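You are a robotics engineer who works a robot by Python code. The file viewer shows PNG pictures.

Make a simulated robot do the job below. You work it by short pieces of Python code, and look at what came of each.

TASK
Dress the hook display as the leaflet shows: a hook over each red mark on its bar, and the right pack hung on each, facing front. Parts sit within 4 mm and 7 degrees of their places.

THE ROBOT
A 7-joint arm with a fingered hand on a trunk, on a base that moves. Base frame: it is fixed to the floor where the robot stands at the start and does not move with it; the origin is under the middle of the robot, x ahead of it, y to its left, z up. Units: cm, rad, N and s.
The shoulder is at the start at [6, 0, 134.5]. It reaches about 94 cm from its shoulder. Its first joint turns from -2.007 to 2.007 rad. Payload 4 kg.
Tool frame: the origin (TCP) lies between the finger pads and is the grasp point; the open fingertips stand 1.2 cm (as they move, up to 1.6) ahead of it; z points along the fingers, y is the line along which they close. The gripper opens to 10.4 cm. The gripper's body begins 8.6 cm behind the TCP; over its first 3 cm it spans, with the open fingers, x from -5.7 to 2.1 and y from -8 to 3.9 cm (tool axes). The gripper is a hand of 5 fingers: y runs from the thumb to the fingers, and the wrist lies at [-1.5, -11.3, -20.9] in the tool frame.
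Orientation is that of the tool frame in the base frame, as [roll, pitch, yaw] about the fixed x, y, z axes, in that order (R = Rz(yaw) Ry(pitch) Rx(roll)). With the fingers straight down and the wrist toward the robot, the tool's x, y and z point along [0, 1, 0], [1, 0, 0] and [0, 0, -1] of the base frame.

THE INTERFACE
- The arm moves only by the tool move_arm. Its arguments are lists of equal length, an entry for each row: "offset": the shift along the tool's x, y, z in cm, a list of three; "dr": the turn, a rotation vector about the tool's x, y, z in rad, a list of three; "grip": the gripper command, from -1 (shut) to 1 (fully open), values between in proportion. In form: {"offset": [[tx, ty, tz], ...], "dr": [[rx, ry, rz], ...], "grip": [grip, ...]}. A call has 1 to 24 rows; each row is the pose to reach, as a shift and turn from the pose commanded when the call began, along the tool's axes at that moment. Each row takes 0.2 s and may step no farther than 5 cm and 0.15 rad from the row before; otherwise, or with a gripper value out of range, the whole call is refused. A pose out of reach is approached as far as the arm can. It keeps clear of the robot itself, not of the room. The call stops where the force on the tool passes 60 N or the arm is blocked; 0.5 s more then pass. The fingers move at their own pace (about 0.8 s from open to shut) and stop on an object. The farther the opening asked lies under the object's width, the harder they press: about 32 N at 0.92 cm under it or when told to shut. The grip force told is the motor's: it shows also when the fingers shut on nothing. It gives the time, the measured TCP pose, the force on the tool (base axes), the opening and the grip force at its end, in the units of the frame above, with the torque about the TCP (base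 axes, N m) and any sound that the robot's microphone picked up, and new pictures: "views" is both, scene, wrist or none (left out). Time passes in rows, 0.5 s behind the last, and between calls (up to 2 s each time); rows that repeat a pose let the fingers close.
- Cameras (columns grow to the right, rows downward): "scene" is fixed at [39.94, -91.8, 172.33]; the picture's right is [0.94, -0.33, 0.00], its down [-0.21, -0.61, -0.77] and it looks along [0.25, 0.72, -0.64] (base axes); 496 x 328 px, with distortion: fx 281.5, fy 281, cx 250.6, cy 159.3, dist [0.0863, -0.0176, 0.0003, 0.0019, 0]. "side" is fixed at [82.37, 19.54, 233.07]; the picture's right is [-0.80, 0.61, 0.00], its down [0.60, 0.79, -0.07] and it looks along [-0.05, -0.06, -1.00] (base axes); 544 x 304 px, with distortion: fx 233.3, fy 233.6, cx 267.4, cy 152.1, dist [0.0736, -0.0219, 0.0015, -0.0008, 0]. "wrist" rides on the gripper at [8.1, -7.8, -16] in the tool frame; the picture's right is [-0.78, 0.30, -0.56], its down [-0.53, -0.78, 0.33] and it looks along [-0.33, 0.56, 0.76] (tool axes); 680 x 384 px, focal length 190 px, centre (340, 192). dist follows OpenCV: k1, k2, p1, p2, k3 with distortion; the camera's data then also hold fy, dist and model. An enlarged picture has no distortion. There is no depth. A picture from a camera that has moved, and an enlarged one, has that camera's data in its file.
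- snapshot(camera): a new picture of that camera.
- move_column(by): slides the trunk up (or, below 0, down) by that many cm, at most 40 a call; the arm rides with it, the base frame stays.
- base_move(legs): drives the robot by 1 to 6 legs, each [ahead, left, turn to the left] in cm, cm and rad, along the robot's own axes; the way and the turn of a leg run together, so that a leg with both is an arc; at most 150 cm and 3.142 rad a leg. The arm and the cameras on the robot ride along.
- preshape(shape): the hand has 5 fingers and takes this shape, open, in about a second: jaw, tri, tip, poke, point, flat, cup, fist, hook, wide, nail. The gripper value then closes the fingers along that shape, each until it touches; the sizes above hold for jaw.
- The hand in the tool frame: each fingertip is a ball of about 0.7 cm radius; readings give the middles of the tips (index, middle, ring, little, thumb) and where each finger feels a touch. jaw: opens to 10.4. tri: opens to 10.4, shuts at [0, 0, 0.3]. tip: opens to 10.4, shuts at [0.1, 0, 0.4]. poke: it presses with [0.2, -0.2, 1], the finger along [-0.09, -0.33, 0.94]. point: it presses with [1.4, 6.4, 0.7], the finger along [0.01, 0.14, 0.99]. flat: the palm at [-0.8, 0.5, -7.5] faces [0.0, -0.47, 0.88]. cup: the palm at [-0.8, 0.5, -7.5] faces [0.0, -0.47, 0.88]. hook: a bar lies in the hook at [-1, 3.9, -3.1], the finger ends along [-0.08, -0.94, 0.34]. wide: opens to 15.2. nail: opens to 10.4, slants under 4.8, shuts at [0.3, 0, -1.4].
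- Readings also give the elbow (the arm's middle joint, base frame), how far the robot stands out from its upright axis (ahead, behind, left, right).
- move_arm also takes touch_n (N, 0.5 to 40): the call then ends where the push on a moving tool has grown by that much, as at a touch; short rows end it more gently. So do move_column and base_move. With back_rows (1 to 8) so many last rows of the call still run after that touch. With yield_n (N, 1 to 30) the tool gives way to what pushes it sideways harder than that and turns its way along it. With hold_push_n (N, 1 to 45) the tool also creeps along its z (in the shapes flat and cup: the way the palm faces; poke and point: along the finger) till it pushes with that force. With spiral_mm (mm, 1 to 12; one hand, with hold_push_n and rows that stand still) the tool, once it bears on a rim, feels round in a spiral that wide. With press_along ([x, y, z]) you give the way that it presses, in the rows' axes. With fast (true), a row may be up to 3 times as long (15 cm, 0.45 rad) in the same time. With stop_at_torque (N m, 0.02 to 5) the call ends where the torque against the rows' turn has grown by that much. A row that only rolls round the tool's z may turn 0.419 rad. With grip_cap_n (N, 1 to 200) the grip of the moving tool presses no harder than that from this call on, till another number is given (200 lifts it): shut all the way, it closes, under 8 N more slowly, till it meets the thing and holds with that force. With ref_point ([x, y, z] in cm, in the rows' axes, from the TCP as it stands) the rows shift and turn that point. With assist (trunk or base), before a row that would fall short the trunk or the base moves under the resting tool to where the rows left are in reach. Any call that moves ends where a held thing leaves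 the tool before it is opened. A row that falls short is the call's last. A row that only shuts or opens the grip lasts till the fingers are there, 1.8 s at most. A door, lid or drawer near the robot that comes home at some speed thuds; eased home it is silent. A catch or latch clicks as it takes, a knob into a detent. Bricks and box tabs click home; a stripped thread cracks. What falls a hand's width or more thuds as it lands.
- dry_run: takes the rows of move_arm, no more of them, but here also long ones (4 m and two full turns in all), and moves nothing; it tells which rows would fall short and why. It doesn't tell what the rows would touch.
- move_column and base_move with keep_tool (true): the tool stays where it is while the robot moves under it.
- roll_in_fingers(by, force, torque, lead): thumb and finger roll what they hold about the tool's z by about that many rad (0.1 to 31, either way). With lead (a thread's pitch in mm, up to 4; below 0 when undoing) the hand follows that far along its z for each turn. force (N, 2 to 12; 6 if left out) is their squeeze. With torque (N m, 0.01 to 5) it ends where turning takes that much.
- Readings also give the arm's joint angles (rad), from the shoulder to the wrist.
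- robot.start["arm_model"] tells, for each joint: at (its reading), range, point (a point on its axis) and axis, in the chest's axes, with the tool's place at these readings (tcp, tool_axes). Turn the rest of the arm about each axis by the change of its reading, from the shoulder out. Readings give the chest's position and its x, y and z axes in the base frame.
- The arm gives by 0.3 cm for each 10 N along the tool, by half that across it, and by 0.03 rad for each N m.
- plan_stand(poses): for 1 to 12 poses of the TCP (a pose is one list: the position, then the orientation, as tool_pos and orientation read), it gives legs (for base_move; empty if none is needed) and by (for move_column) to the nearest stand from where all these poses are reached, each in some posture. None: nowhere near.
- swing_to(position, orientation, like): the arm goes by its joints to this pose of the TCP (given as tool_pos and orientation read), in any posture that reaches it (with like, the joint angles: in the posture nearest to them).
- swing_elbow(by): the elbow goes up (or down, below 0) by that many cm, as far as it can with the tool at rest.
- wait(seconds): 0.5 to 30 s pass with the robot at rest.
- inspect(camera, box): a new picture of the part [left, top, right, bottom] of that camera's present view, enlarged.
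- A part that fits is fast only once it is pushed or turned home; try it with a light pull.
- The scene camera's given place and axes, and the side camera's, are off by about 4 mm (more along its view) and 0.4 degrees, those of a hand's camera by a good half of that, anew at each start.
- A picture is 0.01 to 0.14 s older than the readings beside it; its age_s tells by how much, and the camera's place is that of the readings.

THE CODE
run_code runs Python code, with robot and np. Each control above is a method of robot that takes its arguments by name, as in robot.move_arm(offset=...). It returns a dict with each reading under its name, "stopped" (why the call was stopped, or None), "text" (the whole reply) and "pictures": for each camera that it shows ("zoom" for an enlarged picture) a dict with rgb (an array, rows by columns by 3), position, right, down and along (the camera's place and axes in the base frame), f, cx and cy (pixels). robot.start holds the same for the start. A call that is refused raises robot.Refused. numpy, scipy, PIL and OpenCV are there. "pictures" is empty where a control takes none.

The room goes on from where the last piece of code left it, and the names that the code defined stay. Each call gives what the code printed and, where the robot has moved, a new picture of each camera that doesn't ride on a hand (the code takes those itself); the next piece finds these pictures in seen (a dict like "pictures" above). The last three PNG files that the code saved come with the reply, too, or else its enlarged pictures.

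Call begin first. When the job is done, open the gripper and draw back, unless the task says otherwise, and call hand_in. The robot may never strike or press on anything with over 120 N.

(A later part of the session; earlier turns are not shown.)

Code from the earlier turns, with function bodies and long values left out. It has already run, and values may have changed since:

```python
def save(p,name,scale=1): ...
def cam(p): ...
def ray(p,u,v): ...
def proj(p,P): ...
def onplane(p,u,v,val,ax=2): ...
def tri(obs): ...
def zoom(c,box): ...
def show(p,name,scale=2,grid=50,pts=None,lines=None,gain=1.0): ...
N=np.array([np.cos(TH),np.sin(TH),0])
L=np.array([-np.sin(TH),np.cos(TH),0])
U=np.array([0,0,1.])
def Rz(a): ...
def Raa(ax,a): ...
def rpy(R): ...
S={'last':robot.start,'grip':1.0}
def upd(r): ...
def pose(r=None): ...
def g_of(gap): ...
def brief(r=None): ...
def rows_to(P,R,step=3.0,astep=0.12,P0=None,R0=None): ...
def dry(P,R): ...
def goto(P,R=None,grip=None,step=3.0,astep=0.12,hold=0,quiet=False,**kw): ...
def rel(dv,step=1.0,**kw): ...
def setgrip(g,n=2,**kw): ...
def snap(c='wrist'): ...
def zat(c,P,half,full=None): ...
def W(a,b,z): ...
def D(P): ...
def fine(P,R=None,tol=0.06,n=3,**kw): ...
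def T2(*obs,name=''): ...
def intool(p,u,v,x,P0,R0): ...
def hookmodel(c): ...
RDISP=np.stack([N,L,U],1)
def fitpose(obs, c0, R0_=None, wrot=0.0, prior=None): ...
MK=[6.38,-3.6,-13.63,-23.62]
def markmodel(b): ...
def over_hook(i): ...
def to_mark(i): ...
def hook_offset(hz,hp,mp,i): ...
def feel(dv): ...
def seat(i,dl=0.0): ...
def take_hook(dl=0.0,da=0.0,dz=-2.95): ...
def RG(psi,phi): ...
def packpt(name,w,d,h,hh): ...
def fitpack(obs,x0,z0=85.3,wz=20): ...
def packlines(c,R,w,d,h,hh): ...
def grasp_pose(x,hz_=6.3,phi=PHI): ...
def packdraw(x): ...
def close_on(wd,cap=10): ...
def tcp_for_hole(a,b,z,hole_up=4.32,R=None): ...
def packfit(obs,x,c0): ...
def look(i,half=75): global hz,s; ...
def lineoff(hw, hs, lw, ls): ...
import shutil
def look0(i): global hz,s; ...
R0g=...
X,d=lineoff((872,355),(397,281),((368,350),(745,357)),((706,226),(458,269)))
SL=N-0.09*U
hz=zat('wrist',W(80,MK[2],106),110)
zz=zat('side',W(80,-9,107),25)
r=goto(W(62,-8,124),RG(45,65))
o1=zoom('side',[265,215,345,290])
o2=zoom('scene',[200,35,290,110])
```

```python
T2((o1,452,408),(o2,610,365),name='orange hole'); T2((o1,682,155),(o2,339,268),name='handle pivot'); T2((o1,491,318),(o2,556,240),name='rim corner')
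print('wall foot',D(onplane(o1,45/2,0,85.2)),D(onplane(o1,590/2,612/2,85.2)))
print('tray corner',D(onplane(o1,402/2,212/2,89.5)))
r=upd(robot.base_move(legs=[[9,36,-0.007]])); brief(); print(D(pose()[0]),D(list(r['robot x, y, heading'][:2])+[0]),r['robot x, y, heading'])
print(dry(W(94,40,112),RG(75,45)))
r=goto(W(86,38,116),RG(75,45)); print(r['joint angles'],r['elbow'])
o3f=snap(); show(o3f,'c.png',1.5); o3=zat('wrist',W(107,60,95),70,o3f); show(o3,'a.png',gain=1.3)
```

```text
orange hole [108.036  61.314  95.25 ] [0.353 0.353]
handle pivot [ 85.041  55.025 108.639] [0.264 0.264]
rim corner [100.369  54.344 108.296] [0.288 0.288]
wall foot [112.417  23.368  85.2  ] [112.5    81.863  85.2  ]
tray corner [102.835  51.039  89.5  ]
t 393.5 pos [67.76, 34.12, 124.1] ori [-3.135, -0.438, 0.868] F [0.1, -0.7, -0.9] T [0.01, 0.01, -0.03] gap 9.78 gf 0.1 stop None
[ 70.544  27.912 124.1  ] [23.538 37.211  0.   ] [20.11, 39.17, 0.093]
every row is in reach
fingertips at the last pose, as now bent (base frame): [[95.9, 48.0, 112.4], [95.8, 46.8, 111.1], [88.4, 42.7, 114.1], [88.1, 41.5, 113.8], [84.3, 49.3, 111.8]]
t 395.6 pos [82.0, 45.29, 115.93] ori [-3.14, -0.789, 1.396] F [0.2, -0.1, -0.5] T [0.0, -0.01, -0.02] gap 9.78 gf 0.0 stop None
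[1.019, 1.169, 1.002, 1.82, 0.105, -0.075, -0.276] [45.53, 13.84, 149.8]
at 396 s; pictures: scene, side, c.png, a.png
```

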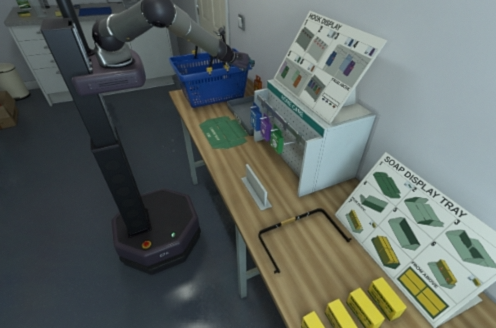

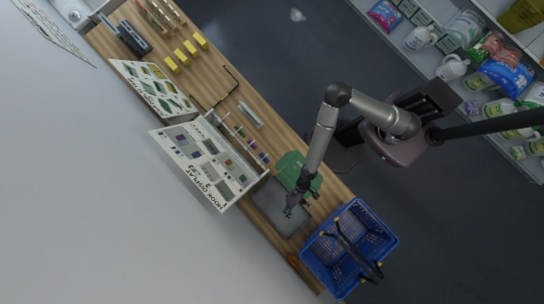

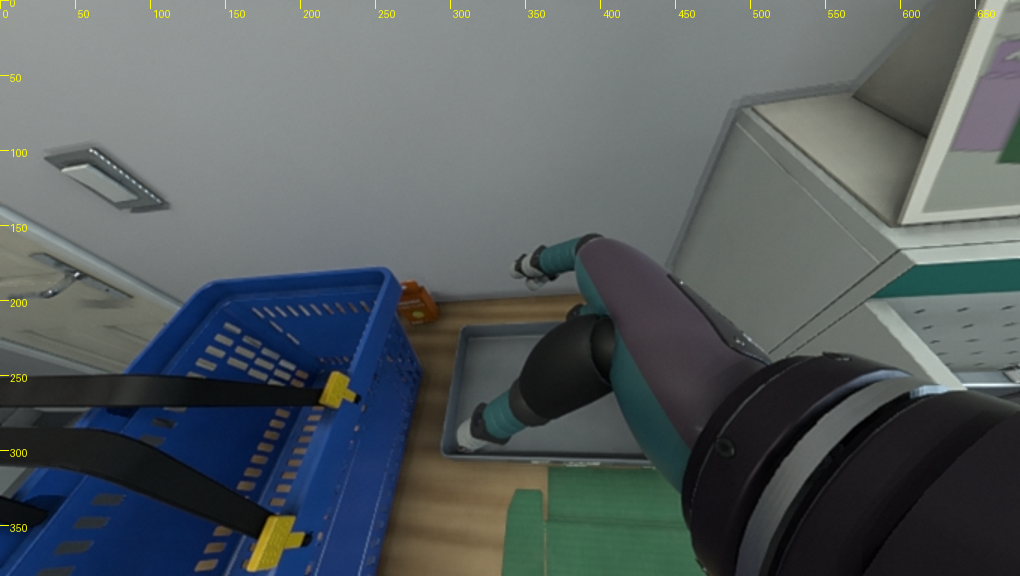

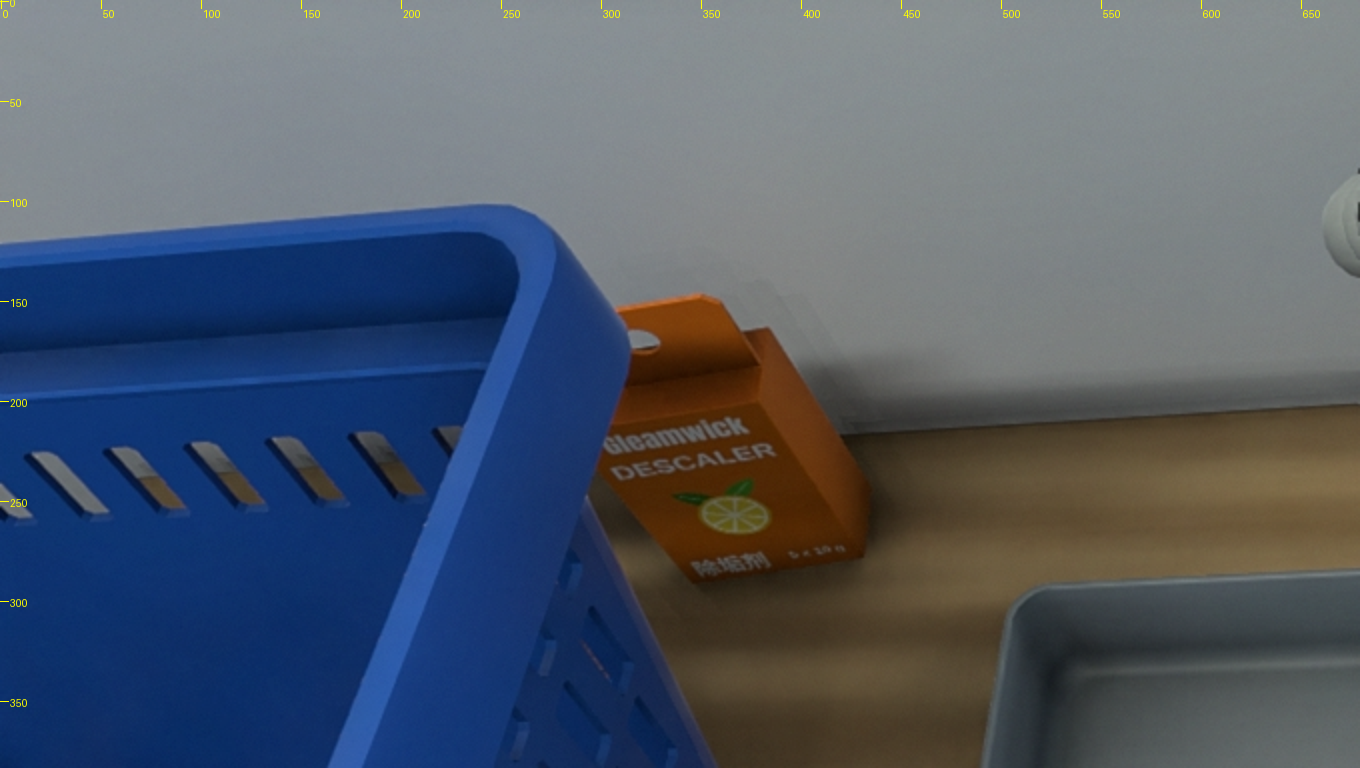

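```python
r=upd(robot.base_move(legs=[[2.5,0,0]],keep_tool=True)); brief(); print(D(list(r['robot x, y, heading'][:2])+[0]),r['robot x, y, heading'])
r=upd(robot.move_column(by=-16,keep_tool=True)); brief(); print(r['joint angles'],r['elbow'],r['chest position'])
print(dry(W(103,47,101),RG(80,20)))
print(dry(W(108,60,93),RG(80,18)))
r=goto(W(102,46,102),RG(80,20),grip=g_of(4.5),step=2); print(r['joint angles'],D(r['elbow']))
o4f=snap(); show(o4f,'c.png',1.5); o4=zat('wrist',W(107,60,93),70,o4f); show(o4,'a.png',gain=1.3)
zz=zat('side',W(100,48,100),60); show(zz,'b.png',gain=1.6)
```

```text
t 399.7 pos [82.0, 45.3, 115.9] ori [-3.14, -0.789, 1.395] F [-0.2, 0.2, 0.7] T [-0.01, -0.01, -0.02] gap 9.78 gf 0.1 stop None
[26.287 37.074  0.   ] [22.86, 39.28, 0.087]
t 402.8 pos [81.92, 45.43, 116.04] ori [3.138, -0.787, 1.399] F [-0.8, 0.8, -0.4] T [0.02, -0.02, 0.01] gap 9.78 gf 0.0 stop None
[1.155, 0.707, 1.147, 1.881, 0.274, 0.183, -0.089] [39.88, 20.0, 147.22] [22.82, 39.32, 120.1]
every row is in reach
fingertips at the last pose, as now bent (base frame): [[104.3, 56.1, 101.7], [104.4, 55.6, 100.0], [97.3, 50.1, 100.5], [97.1, 49.1, 99.7], [92.6, 56.7, 100.9]]
every row is in reach
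fingertips at the last pose, as now bent (base frame): [[108.1, 69.5, 93.7], [108.2, 69.1, 92.0], [101.1, 63.5, 92.3], [100.9, 62.5, 91.4], [96.4, 70.1, 92.9]]
t 406.1 pos [97.63, 54.89, 101.97] ori [-3.139, -1.223, 1.484] F [0.2, 0.3, -0.3] T [0.0, 0.01, 0.03] gap 4.53 gf 0.0 stop None
[0.764, 1.625, 1.269, 1.227, 0.126, 0.248, -0.363] [ 57.22   13.167 118.46 ]
at 406 s; pictures: scene, side, c.png, a.png, b.png
```

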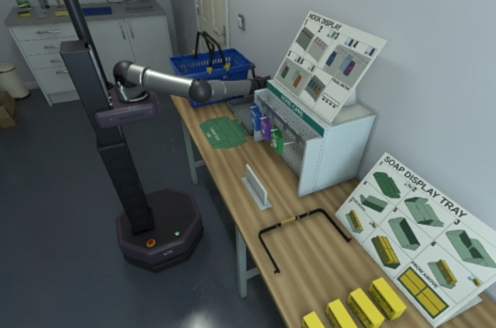

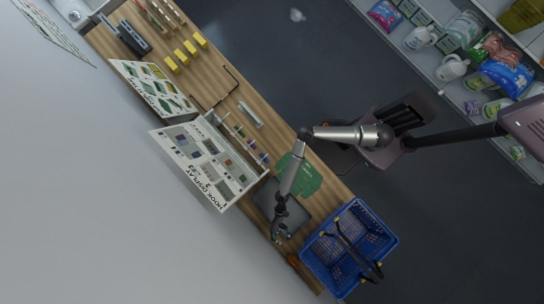

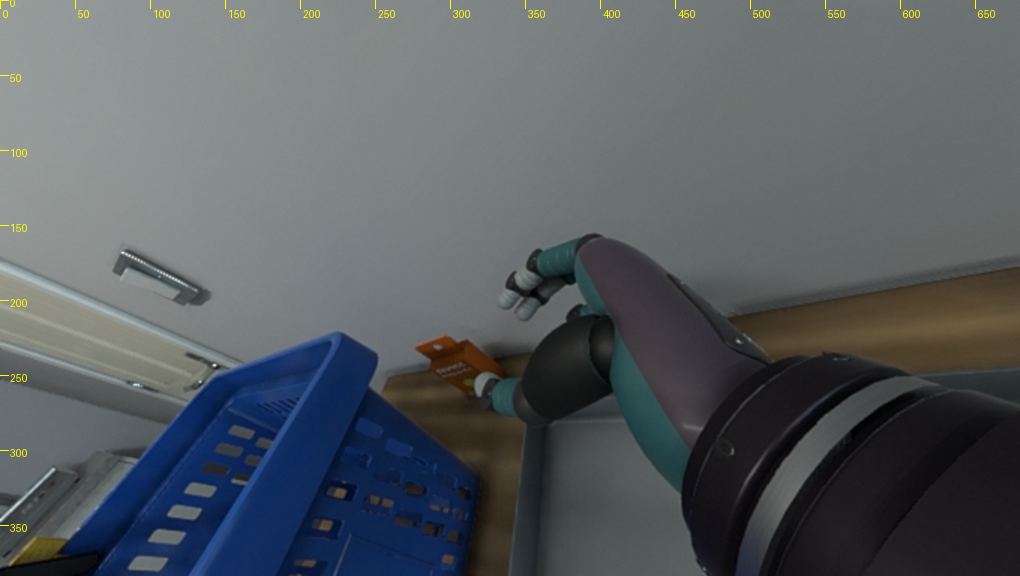

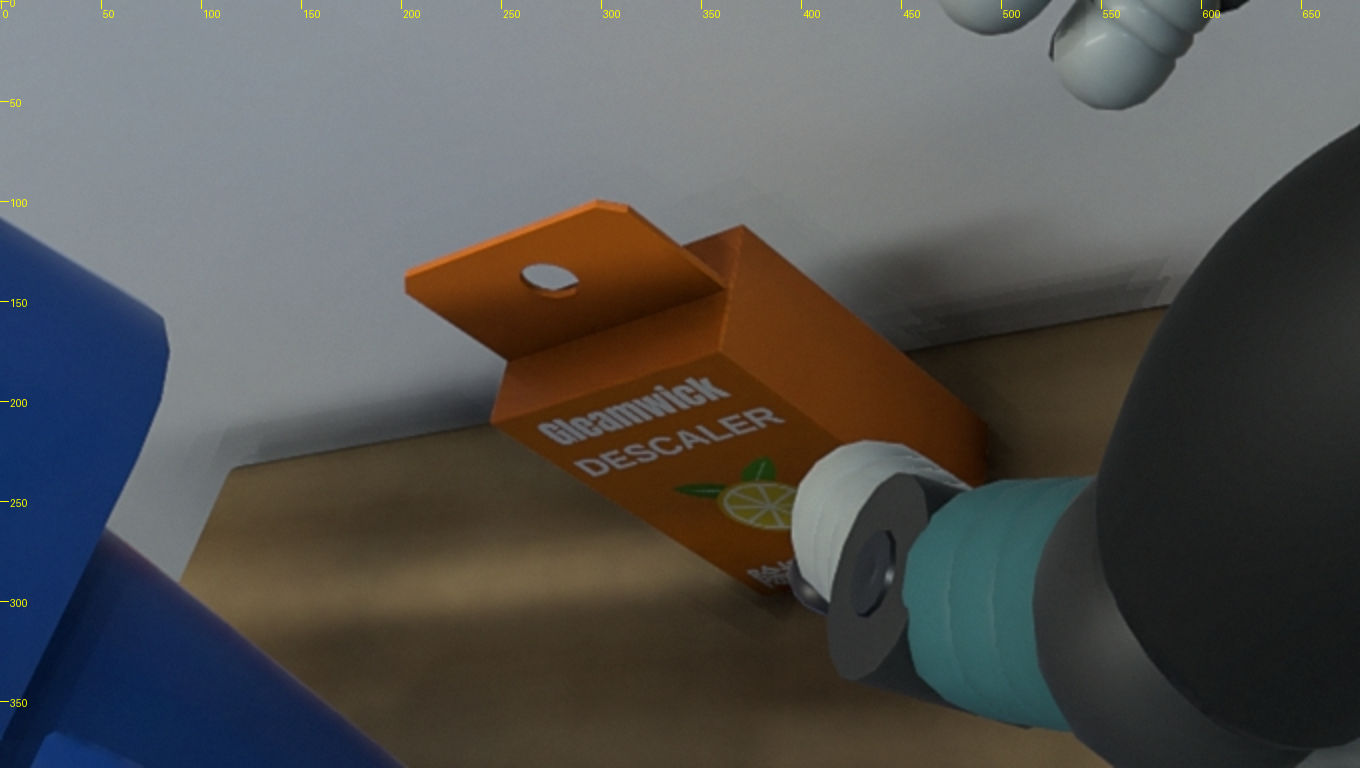

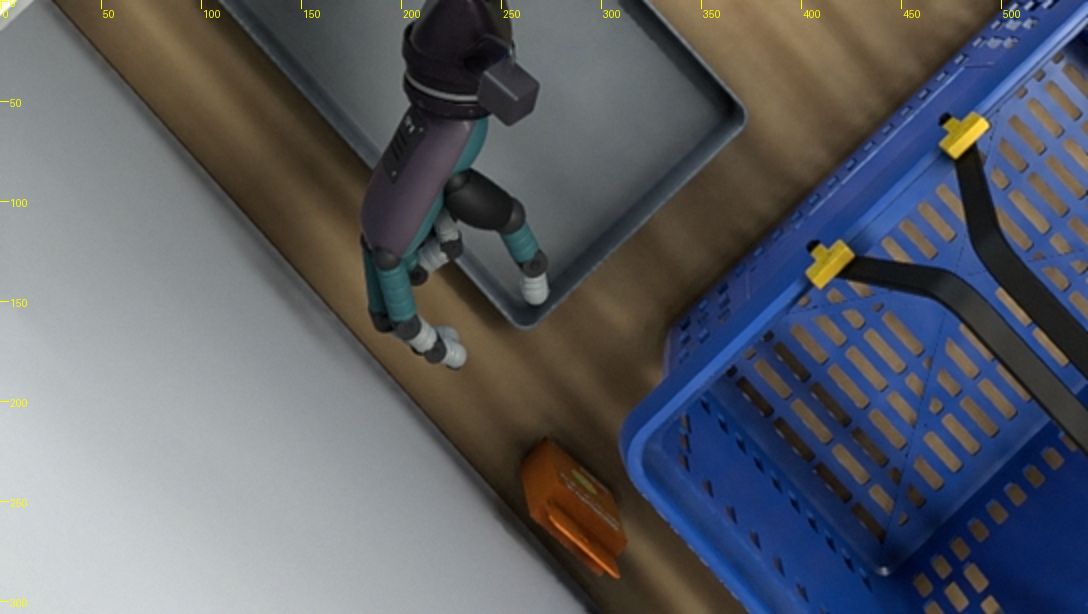

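```python
xo=fitpack([(o4,'FLT',491,421),(o4,'FRT',720,352),(o4,'BRT',743,225),(o4,'FLB',767,598),(o4,'BRB',986,425),(o4,'hole',550,278),
            (o3,'FRT',758,402),(o3,'BRT',768,327),(o3,'FRB',864,556),(o3,'FLB',694,582),(o3,'BRB',868,485),(o3,'hole',641,340)],[108,61.3,0,5.7,3,8.3,10],z0=85.2)
print('wall',D(onplane(o4,234/2,467/2,85.2)),D(onplane(o4,1160/2,306/2,85.2)),D(onplane(o3,850/2,435/2,85.2)),D(onplane(o3,1350/2,405/2,85.2)))
X,res=tri([(o3f,460/1.5,327/1.5),(zz,524/2,327/2)]); print('tray corner',D(X),res)
X,res=tri([(o3f,442/1.5,455/1.5),(zz,746/2,117/2)]); print('tray corner',D(X),res)
X,res=tri([(o3f,388/1.5,269/1.5),(o4f,341/1.5,332/1.5),(zz,623/2,450/2)]); print('rim top',D(X),res)
X,res=tri([(o3,629/2,345/2),(o4,169/2,350/2)]); print('rim lower',D(X),res)
P1,R1=pose()
for nm,uv,x in [('mid PIP',(379,320),-.9),('idx PIP',(404,330),.9),('idx tip',(452,354),.9),('thumb tip',(535,292),0),('MCP',(372,238),-1),('cam',(511,125),8.1)]:
    print(nm,intool(zz,*uv,x,P1,R1))
print(S['last']['fingertips'])
```

```text
a,b,psi,w,d,h,hole,z [108.129  61.34    6.955   5.648   2.725   8.496  10.346  85.265] res [ 1.3  0.7 -0.3 -1.4  0.1 -0.5 -0.7 -0.3  0.9 -0.1  0.9 -1.1 -0.7 -0.1 -0.3  0.5 -1.   1.3 -0.8  1.5  0.4  1.7 -0.6  0.3  1.3]
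wall [112.175  86.981  85.2  ] [112.059  54.671  85.2  ] [112.073  59.847  85.2  ] [112.073  42.777  85.2  ]
tray corner [102.855  51.178  89.75 ] [0.357 0.357]
tray corner [82.824 51.386 88.179] [0.199 0.199]
rim top [100.811  54.877 108.358] [0.356 0.044 0.32 ]
rim lower [100.469  54.923 104.895] [0.208 0.208]
mid PIP [-0.9    5.943 -3.634]
idx PIP [ 0.9    4.786 -3.355]
idx tip [ 0.9    3.274 -0.18 ]
thumb tip [ 0.    -2.772  0.02 ]
MCP [-1.     3.525 -8.495]
cam [  8.1    -7.426 -15.399]
[[0.87, 2.84, 0.38], [-0.93, 3.0, 0.37], [-2.5, -0.68, -5.46], [-3.6, -0.76, -6.15], [0.03, -3.1, 0.31]]
at 406 s; pictures: none, as the robot has not moved
```

```python
r=upd(robot.preshape(shape='tip')); r=setgrip(g_of(2.2),n=3); print(r['fingertips'])
Ro=RG(74,17); Rpk=Rz(np.radians(xo[2]))@RDISP
pin=W(xo[0],xo[1],xo[7])+Rpk@np.array([0,-1.45,10.35]); Po=pin-0.35*Ro[:,2]; print(D(pin))
print(dry(Po,Ro))
r=goto(Po-10*L-2.5*N+2*U,Ro,step=1.5,touch_n=4)
r=fine(Po-5*L-0.7*N,Ro,step=1,touch_n=2.5,n=1); print(r['joint angles'],D(r['elbow']))
def olook():
    global hz,zz,wf
    P1,R1=pose(); wf=snap(); show(wf,'c.png',1.5,gain=1.3)
    hz=zat('wrist',(pin+P1)/2,75,wf); show(hz,'a.png',gain=1.5,lines=packdraw(xo)+[(W(112.07,40,85.2),W(112.07,80,85.2))],pts=[pin]+[P1+R1@np.array(f) for f in S['last']['fingertips']])
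    zz=zat('side',W(104,53,97),38); show(zz,'b.png',gain=1.7)
olook()
```

```text
t 409.5 pos [97.65, 54.92, 101.97] ori [-3.136, -1.225, 1.482] F [0.4, 1.0, -0.3] T [0.02, -0.02, 0.01] gap 2.15 gf 0.1 stop None
[[0.02, 1.71, 0.44], [-0.77, -0.4, -4.79], [-2.5, -0.68, -5.46], [-3.68, -0.76, -6.19], [-0.04, -1.8, 0.3]]
[108.305  59.901  95.615]
every row is in reach
fingertips at the last pose, as now bent (base frame): [[104.1, 69.1, 95.6], [101.1, 64.4, 96.3], [100.6, 63.3, 94.9], [100.3, 62.3, 94.0], [100.7, 69.7, 95.6]]
t 413.4 pos [100.82, 58.91, 97.6] ori [3.14, -1.27, 1.379] F [-0.1, 0.2, 0.4] T [0.0, -0.03, 0.03] gap 2.27 gf 0.1 stop None
at D [107.551  54.564  95.76 ] err [ 0.038 -0.015  0.043] rot err [-0.    -0.006  0.001] F [-0.3, 0.2, 0.5] gap 2.27 stop None
[0.501, 1.868, 1.445, 0.983, 0.089, 0.098, -0.483] [ 61.6    21.006 109.9  ]
at 417 s; pictures: scene, side, c.png, a.png, b.png
```

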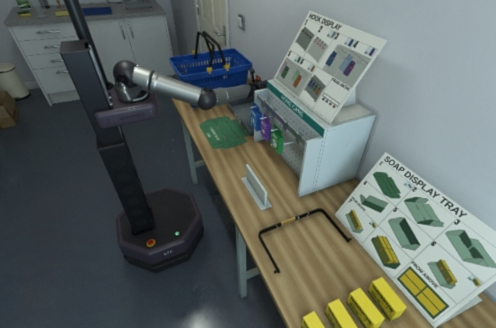

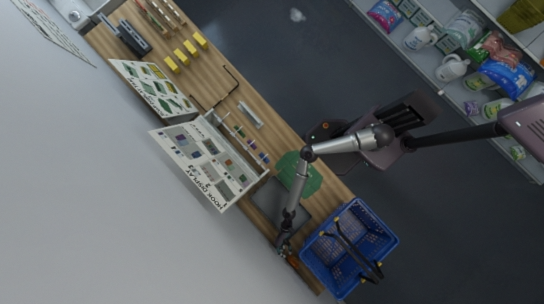

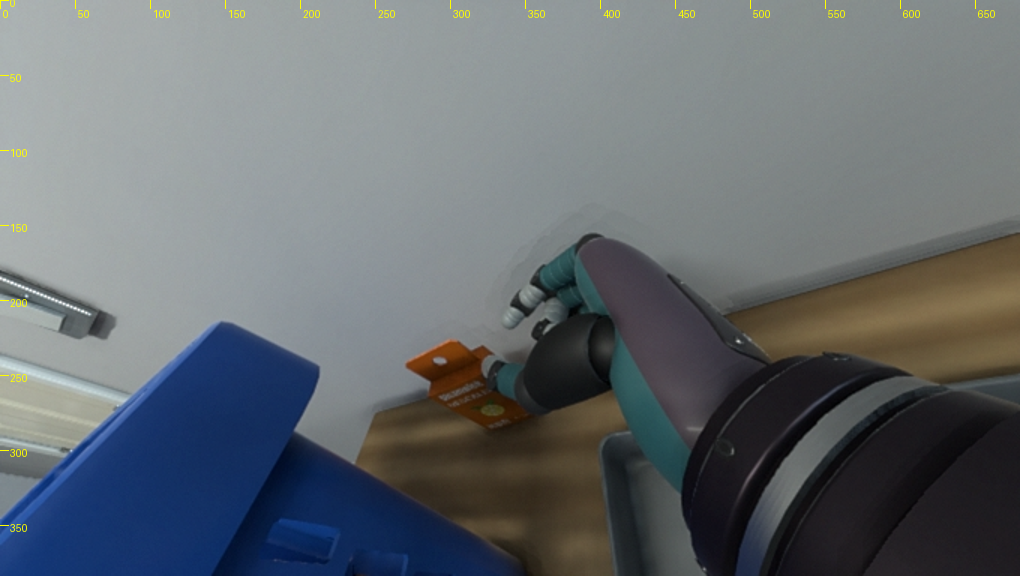

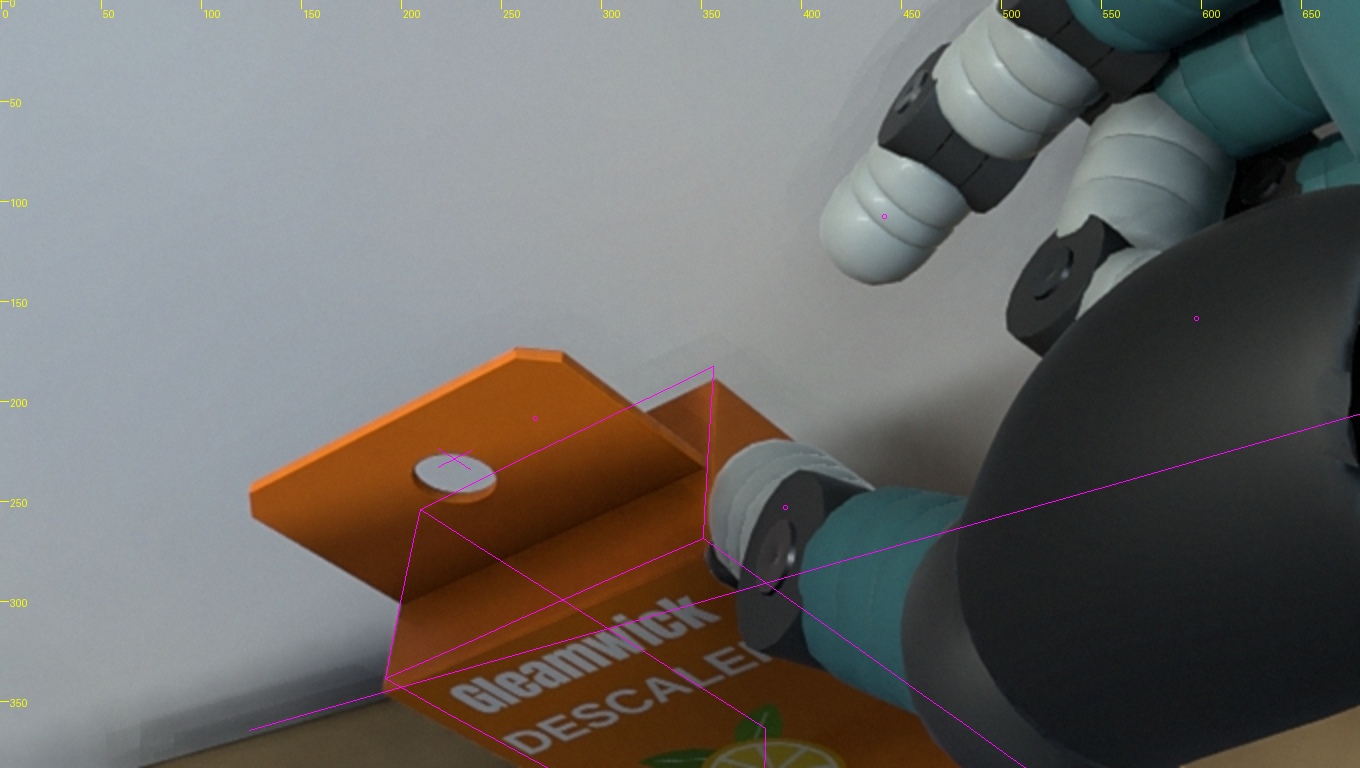

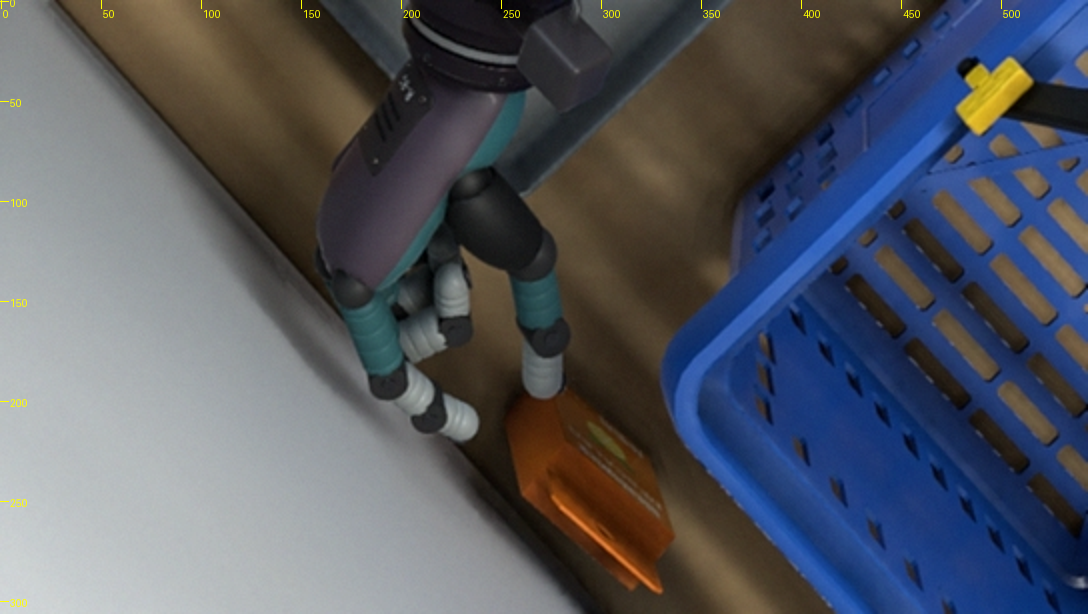

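```python
P1,R1=pose()
for nm,uv,z in [('idx PIP',(388,381),97.4),('idx DIP',(428,417),96.4),('idx tip',(459,421),95.7),('thumb tip',(543,378),95.7),('tab near',(553,493),97.0),('tab far',(660,589),97.0),('wall',(300,275),85.2)]:
    print(nm,D(onplane(zz,uv[0]/2,uv[1]/2,z)))
print([D(P1+R1@np.array(f)) for f in np.array(S['last']['fingertips'])[[0,4]]])
tgt=Po-0.2*N-0.05*U
r=rel((tgt-P1)*0.55+0.15*N,step=0.4,touch_n=2)
olook()
```

```text
idx PIP [110.27   50.687  97.4  ]
idx DIP [110.238  53.041  96.4  ]
idx tip [109.575  54.19   95.7  ]
thumb tip [106.007  55.22   95.7  ]
tab near [108.477  58.271  97.   ]
tab far [107.869  63.741  97.   ]
wall [112.443  48.399  85.2  ]
[array([109.394,  54.424,  95.651]), array([105.759,  55.39 ,  95.679])]
t 419.0 pos [102.13, 66.83, 95.7] ori [-3.138, -1.268, 1.377] F [0.3, 0.6, -0.4] T [-0.01, 0.03, 0.0] gap 2.27 gf 0.1 stop None
at 419 s; pictures: scene, side, c.png, a.png, b.png
```

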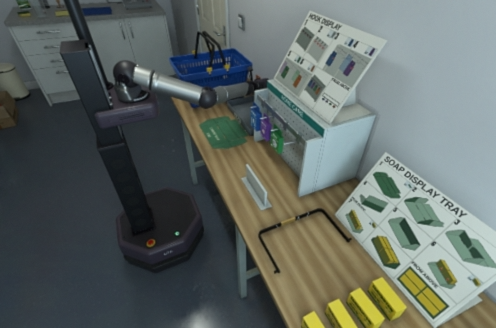

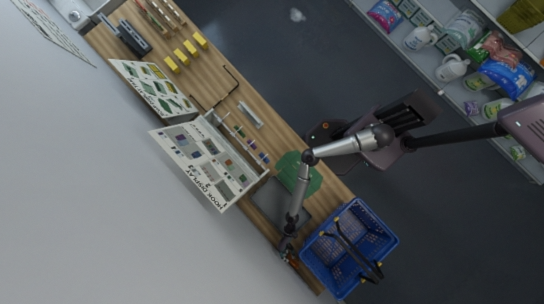

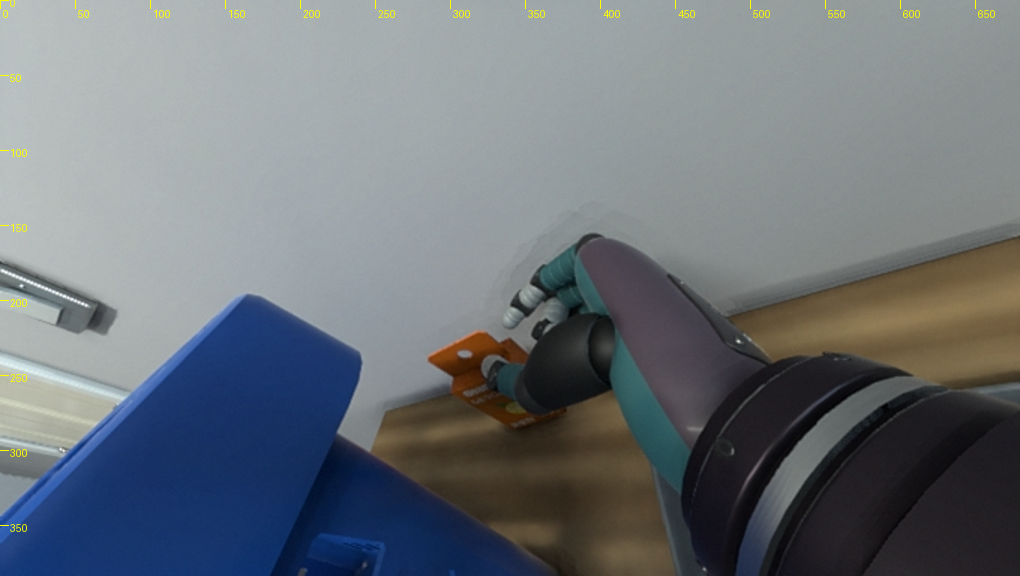

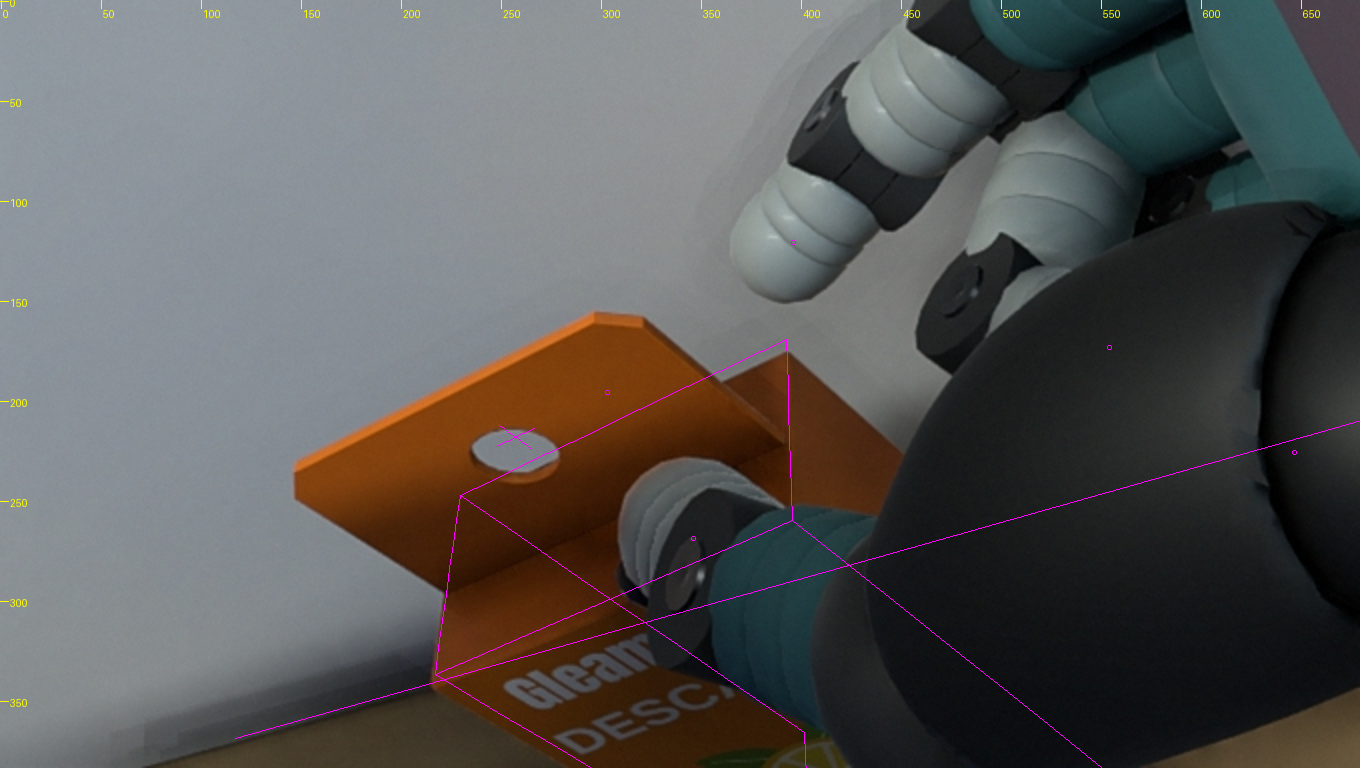

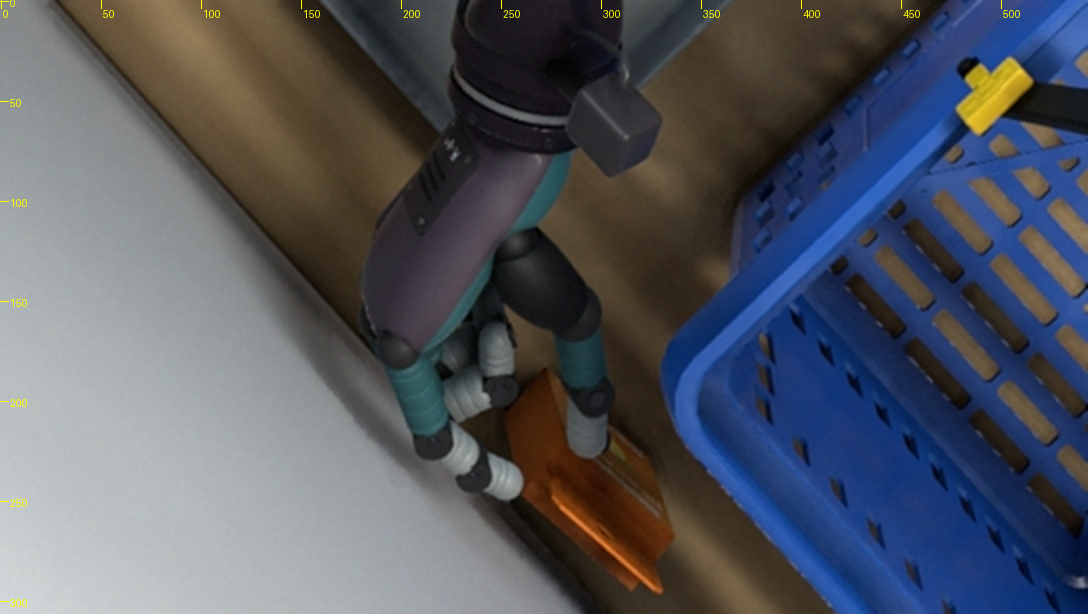

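```python
P1,R1=pose(); print(D(P1))
r=rel(W(108.03,59.62,95.65)-P1,step=0.3,touch_n=1.8,hold=2); print(D(pose()[0]),r.get('mean force'),r.get('touch'))
olook()
```

```text
[107.707  57.411  95.7  ]
t 421.1 pos [102.36, 69.01, 95.55] ori [-3.138, -1.268, 1.377] F [-0.6, 1.4, -0.4] T [-0.01, -0.01, 0.02] gap 2.27 gf 0.0 stop None
[108.131  59.562  95.55 ] [0.29, -0.31, 0.23] None
at 421 s; pictures: scene, side, c.png, a.png, b.png
```

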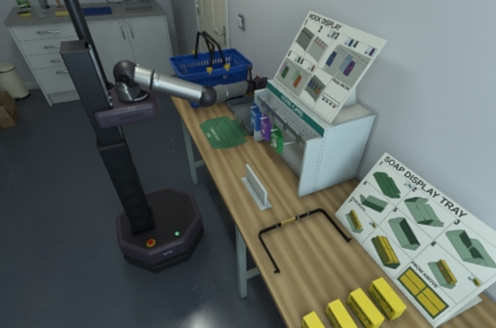

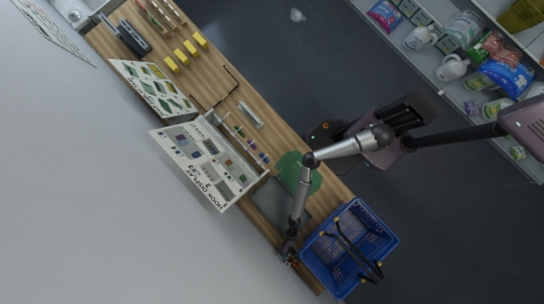

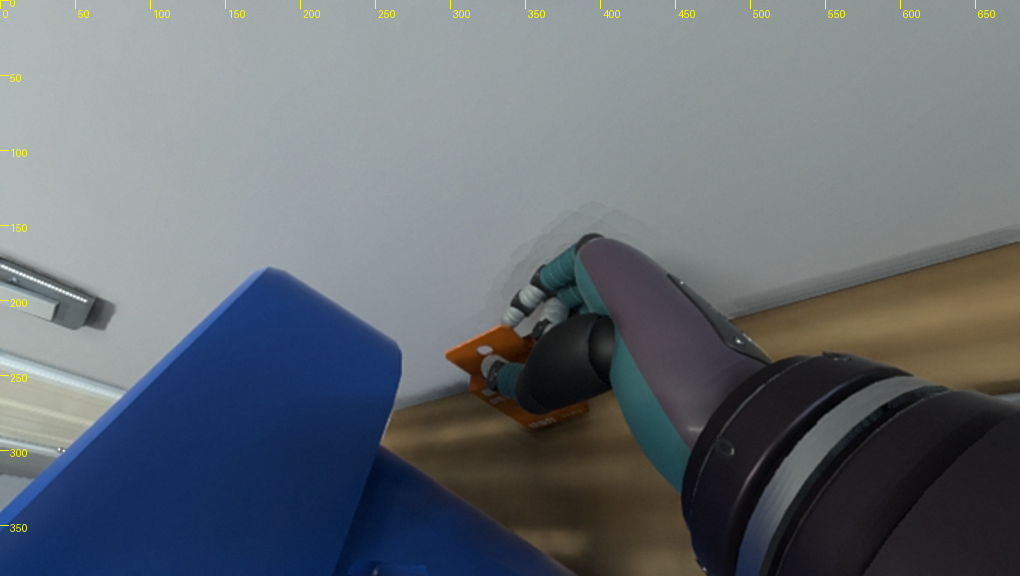

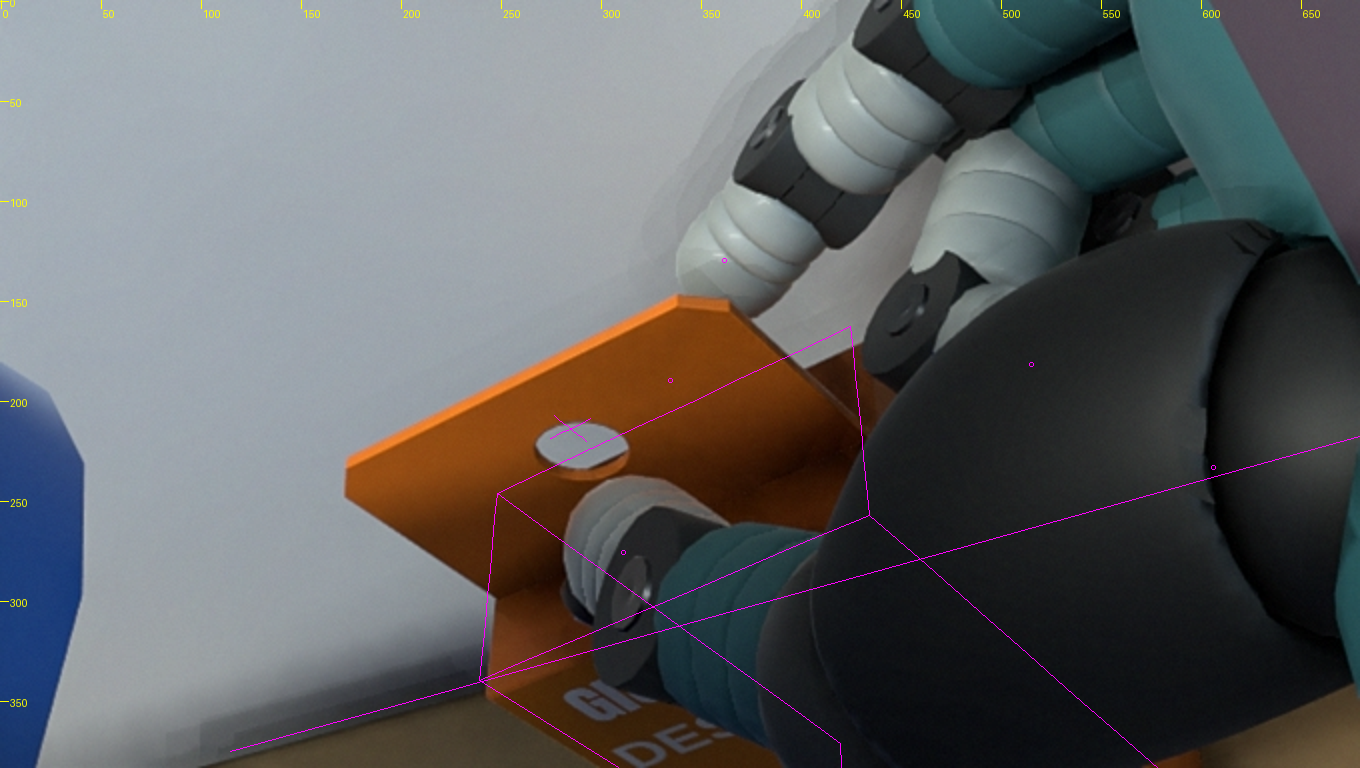

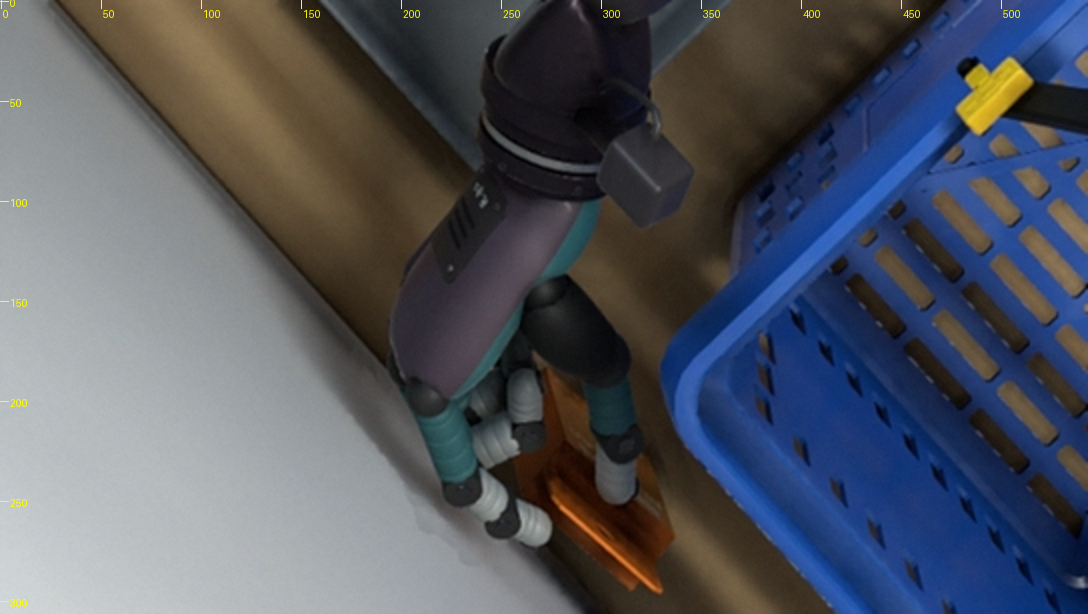

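```python
r=rel(-0.12*L-0.08*N,hold=1)
r=setgrip(g_of(1.2),n=2)
r=setgrip(-1,n=5,grip_cap_n=15); print(r['fingertips'],r.get('touch'),r.get('mean force'))
P1,R1=pose(); hz=zat('wrist',P1-2*U,90); show(hz,'c.png',gain=1.5)
t=r.get('touch')
if t and t[0] is not None and t[4] is not None:
    r=rel(1.0*U,step=0.2,hold=3,touch_n=5); print(r['fingertips'],r.get('touch'),r.get('mean force'))
P1,R1=pose(); hz=zat('wrist',P1-3*U,90); show(hz,'a.png',gain=1.5)
zz=zat('side',W(104,53,97),38); show(zz,'b.png',gain=1.7)
```

```text
t 422.2 pos [102.19, 68.87, 95.62] ori [-3.138, -1.268, 1.377] F [-0.2, 1.0, -0.1] T [0.0, 0.01, -0.04] gap 2.27 gf 0.0 stop None
t 423.7 pos [102.29, 68.79, 95.64] ori [-3.138, -1.268, 1.377] F [-0.5, 0.3, 0.5] T [0.0, -0.04, -0.02] gap 1.15 gf 0.1 stop None
t 425.6 pos [102.27, 68.78, 95.67] ori [-3.138, -1.268, 1.377] F [0.1, 0.2, 0.1] T [0.0, 0.02, 0.05] gap 0.0 gf 15.1 stop None
[[0.23, 0.35, 0.47], [-0.85, -0.44, -5.74], [-2.42, -0.6, -6.34], [-3.57, -0.73, -6.87], [-0.06, -0.67, 0.24]] [[0.16, 0.05, 0.31], None, None, None, [0.01, -0.18, 0.37]] [0.11, 0.23, 0.29]
t 427.4 pos [102.15, 68.75, 96.59] ori [-3.138, -1.268, 1.377] F [1.0, -0.2, -0.5] T [0.0, -0.01, -0.01] gap 0.0 gf 14.7 stop None
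[[0.23, 0.35, 0.47], [-0.88, -0.29, -5.77], [-2.46, -0.51, -6.6], [-3.69, -0.5, -7.08], [-0.02, -0.73, 0.32]] [[0.13, 0.06, 0.3], None, None, None, [-0.03, -0.26, 0.3]] [-0.25, -0.43, -0.33]
at 427 s; pictures: scene, side, c.png, a.png, b.png
```

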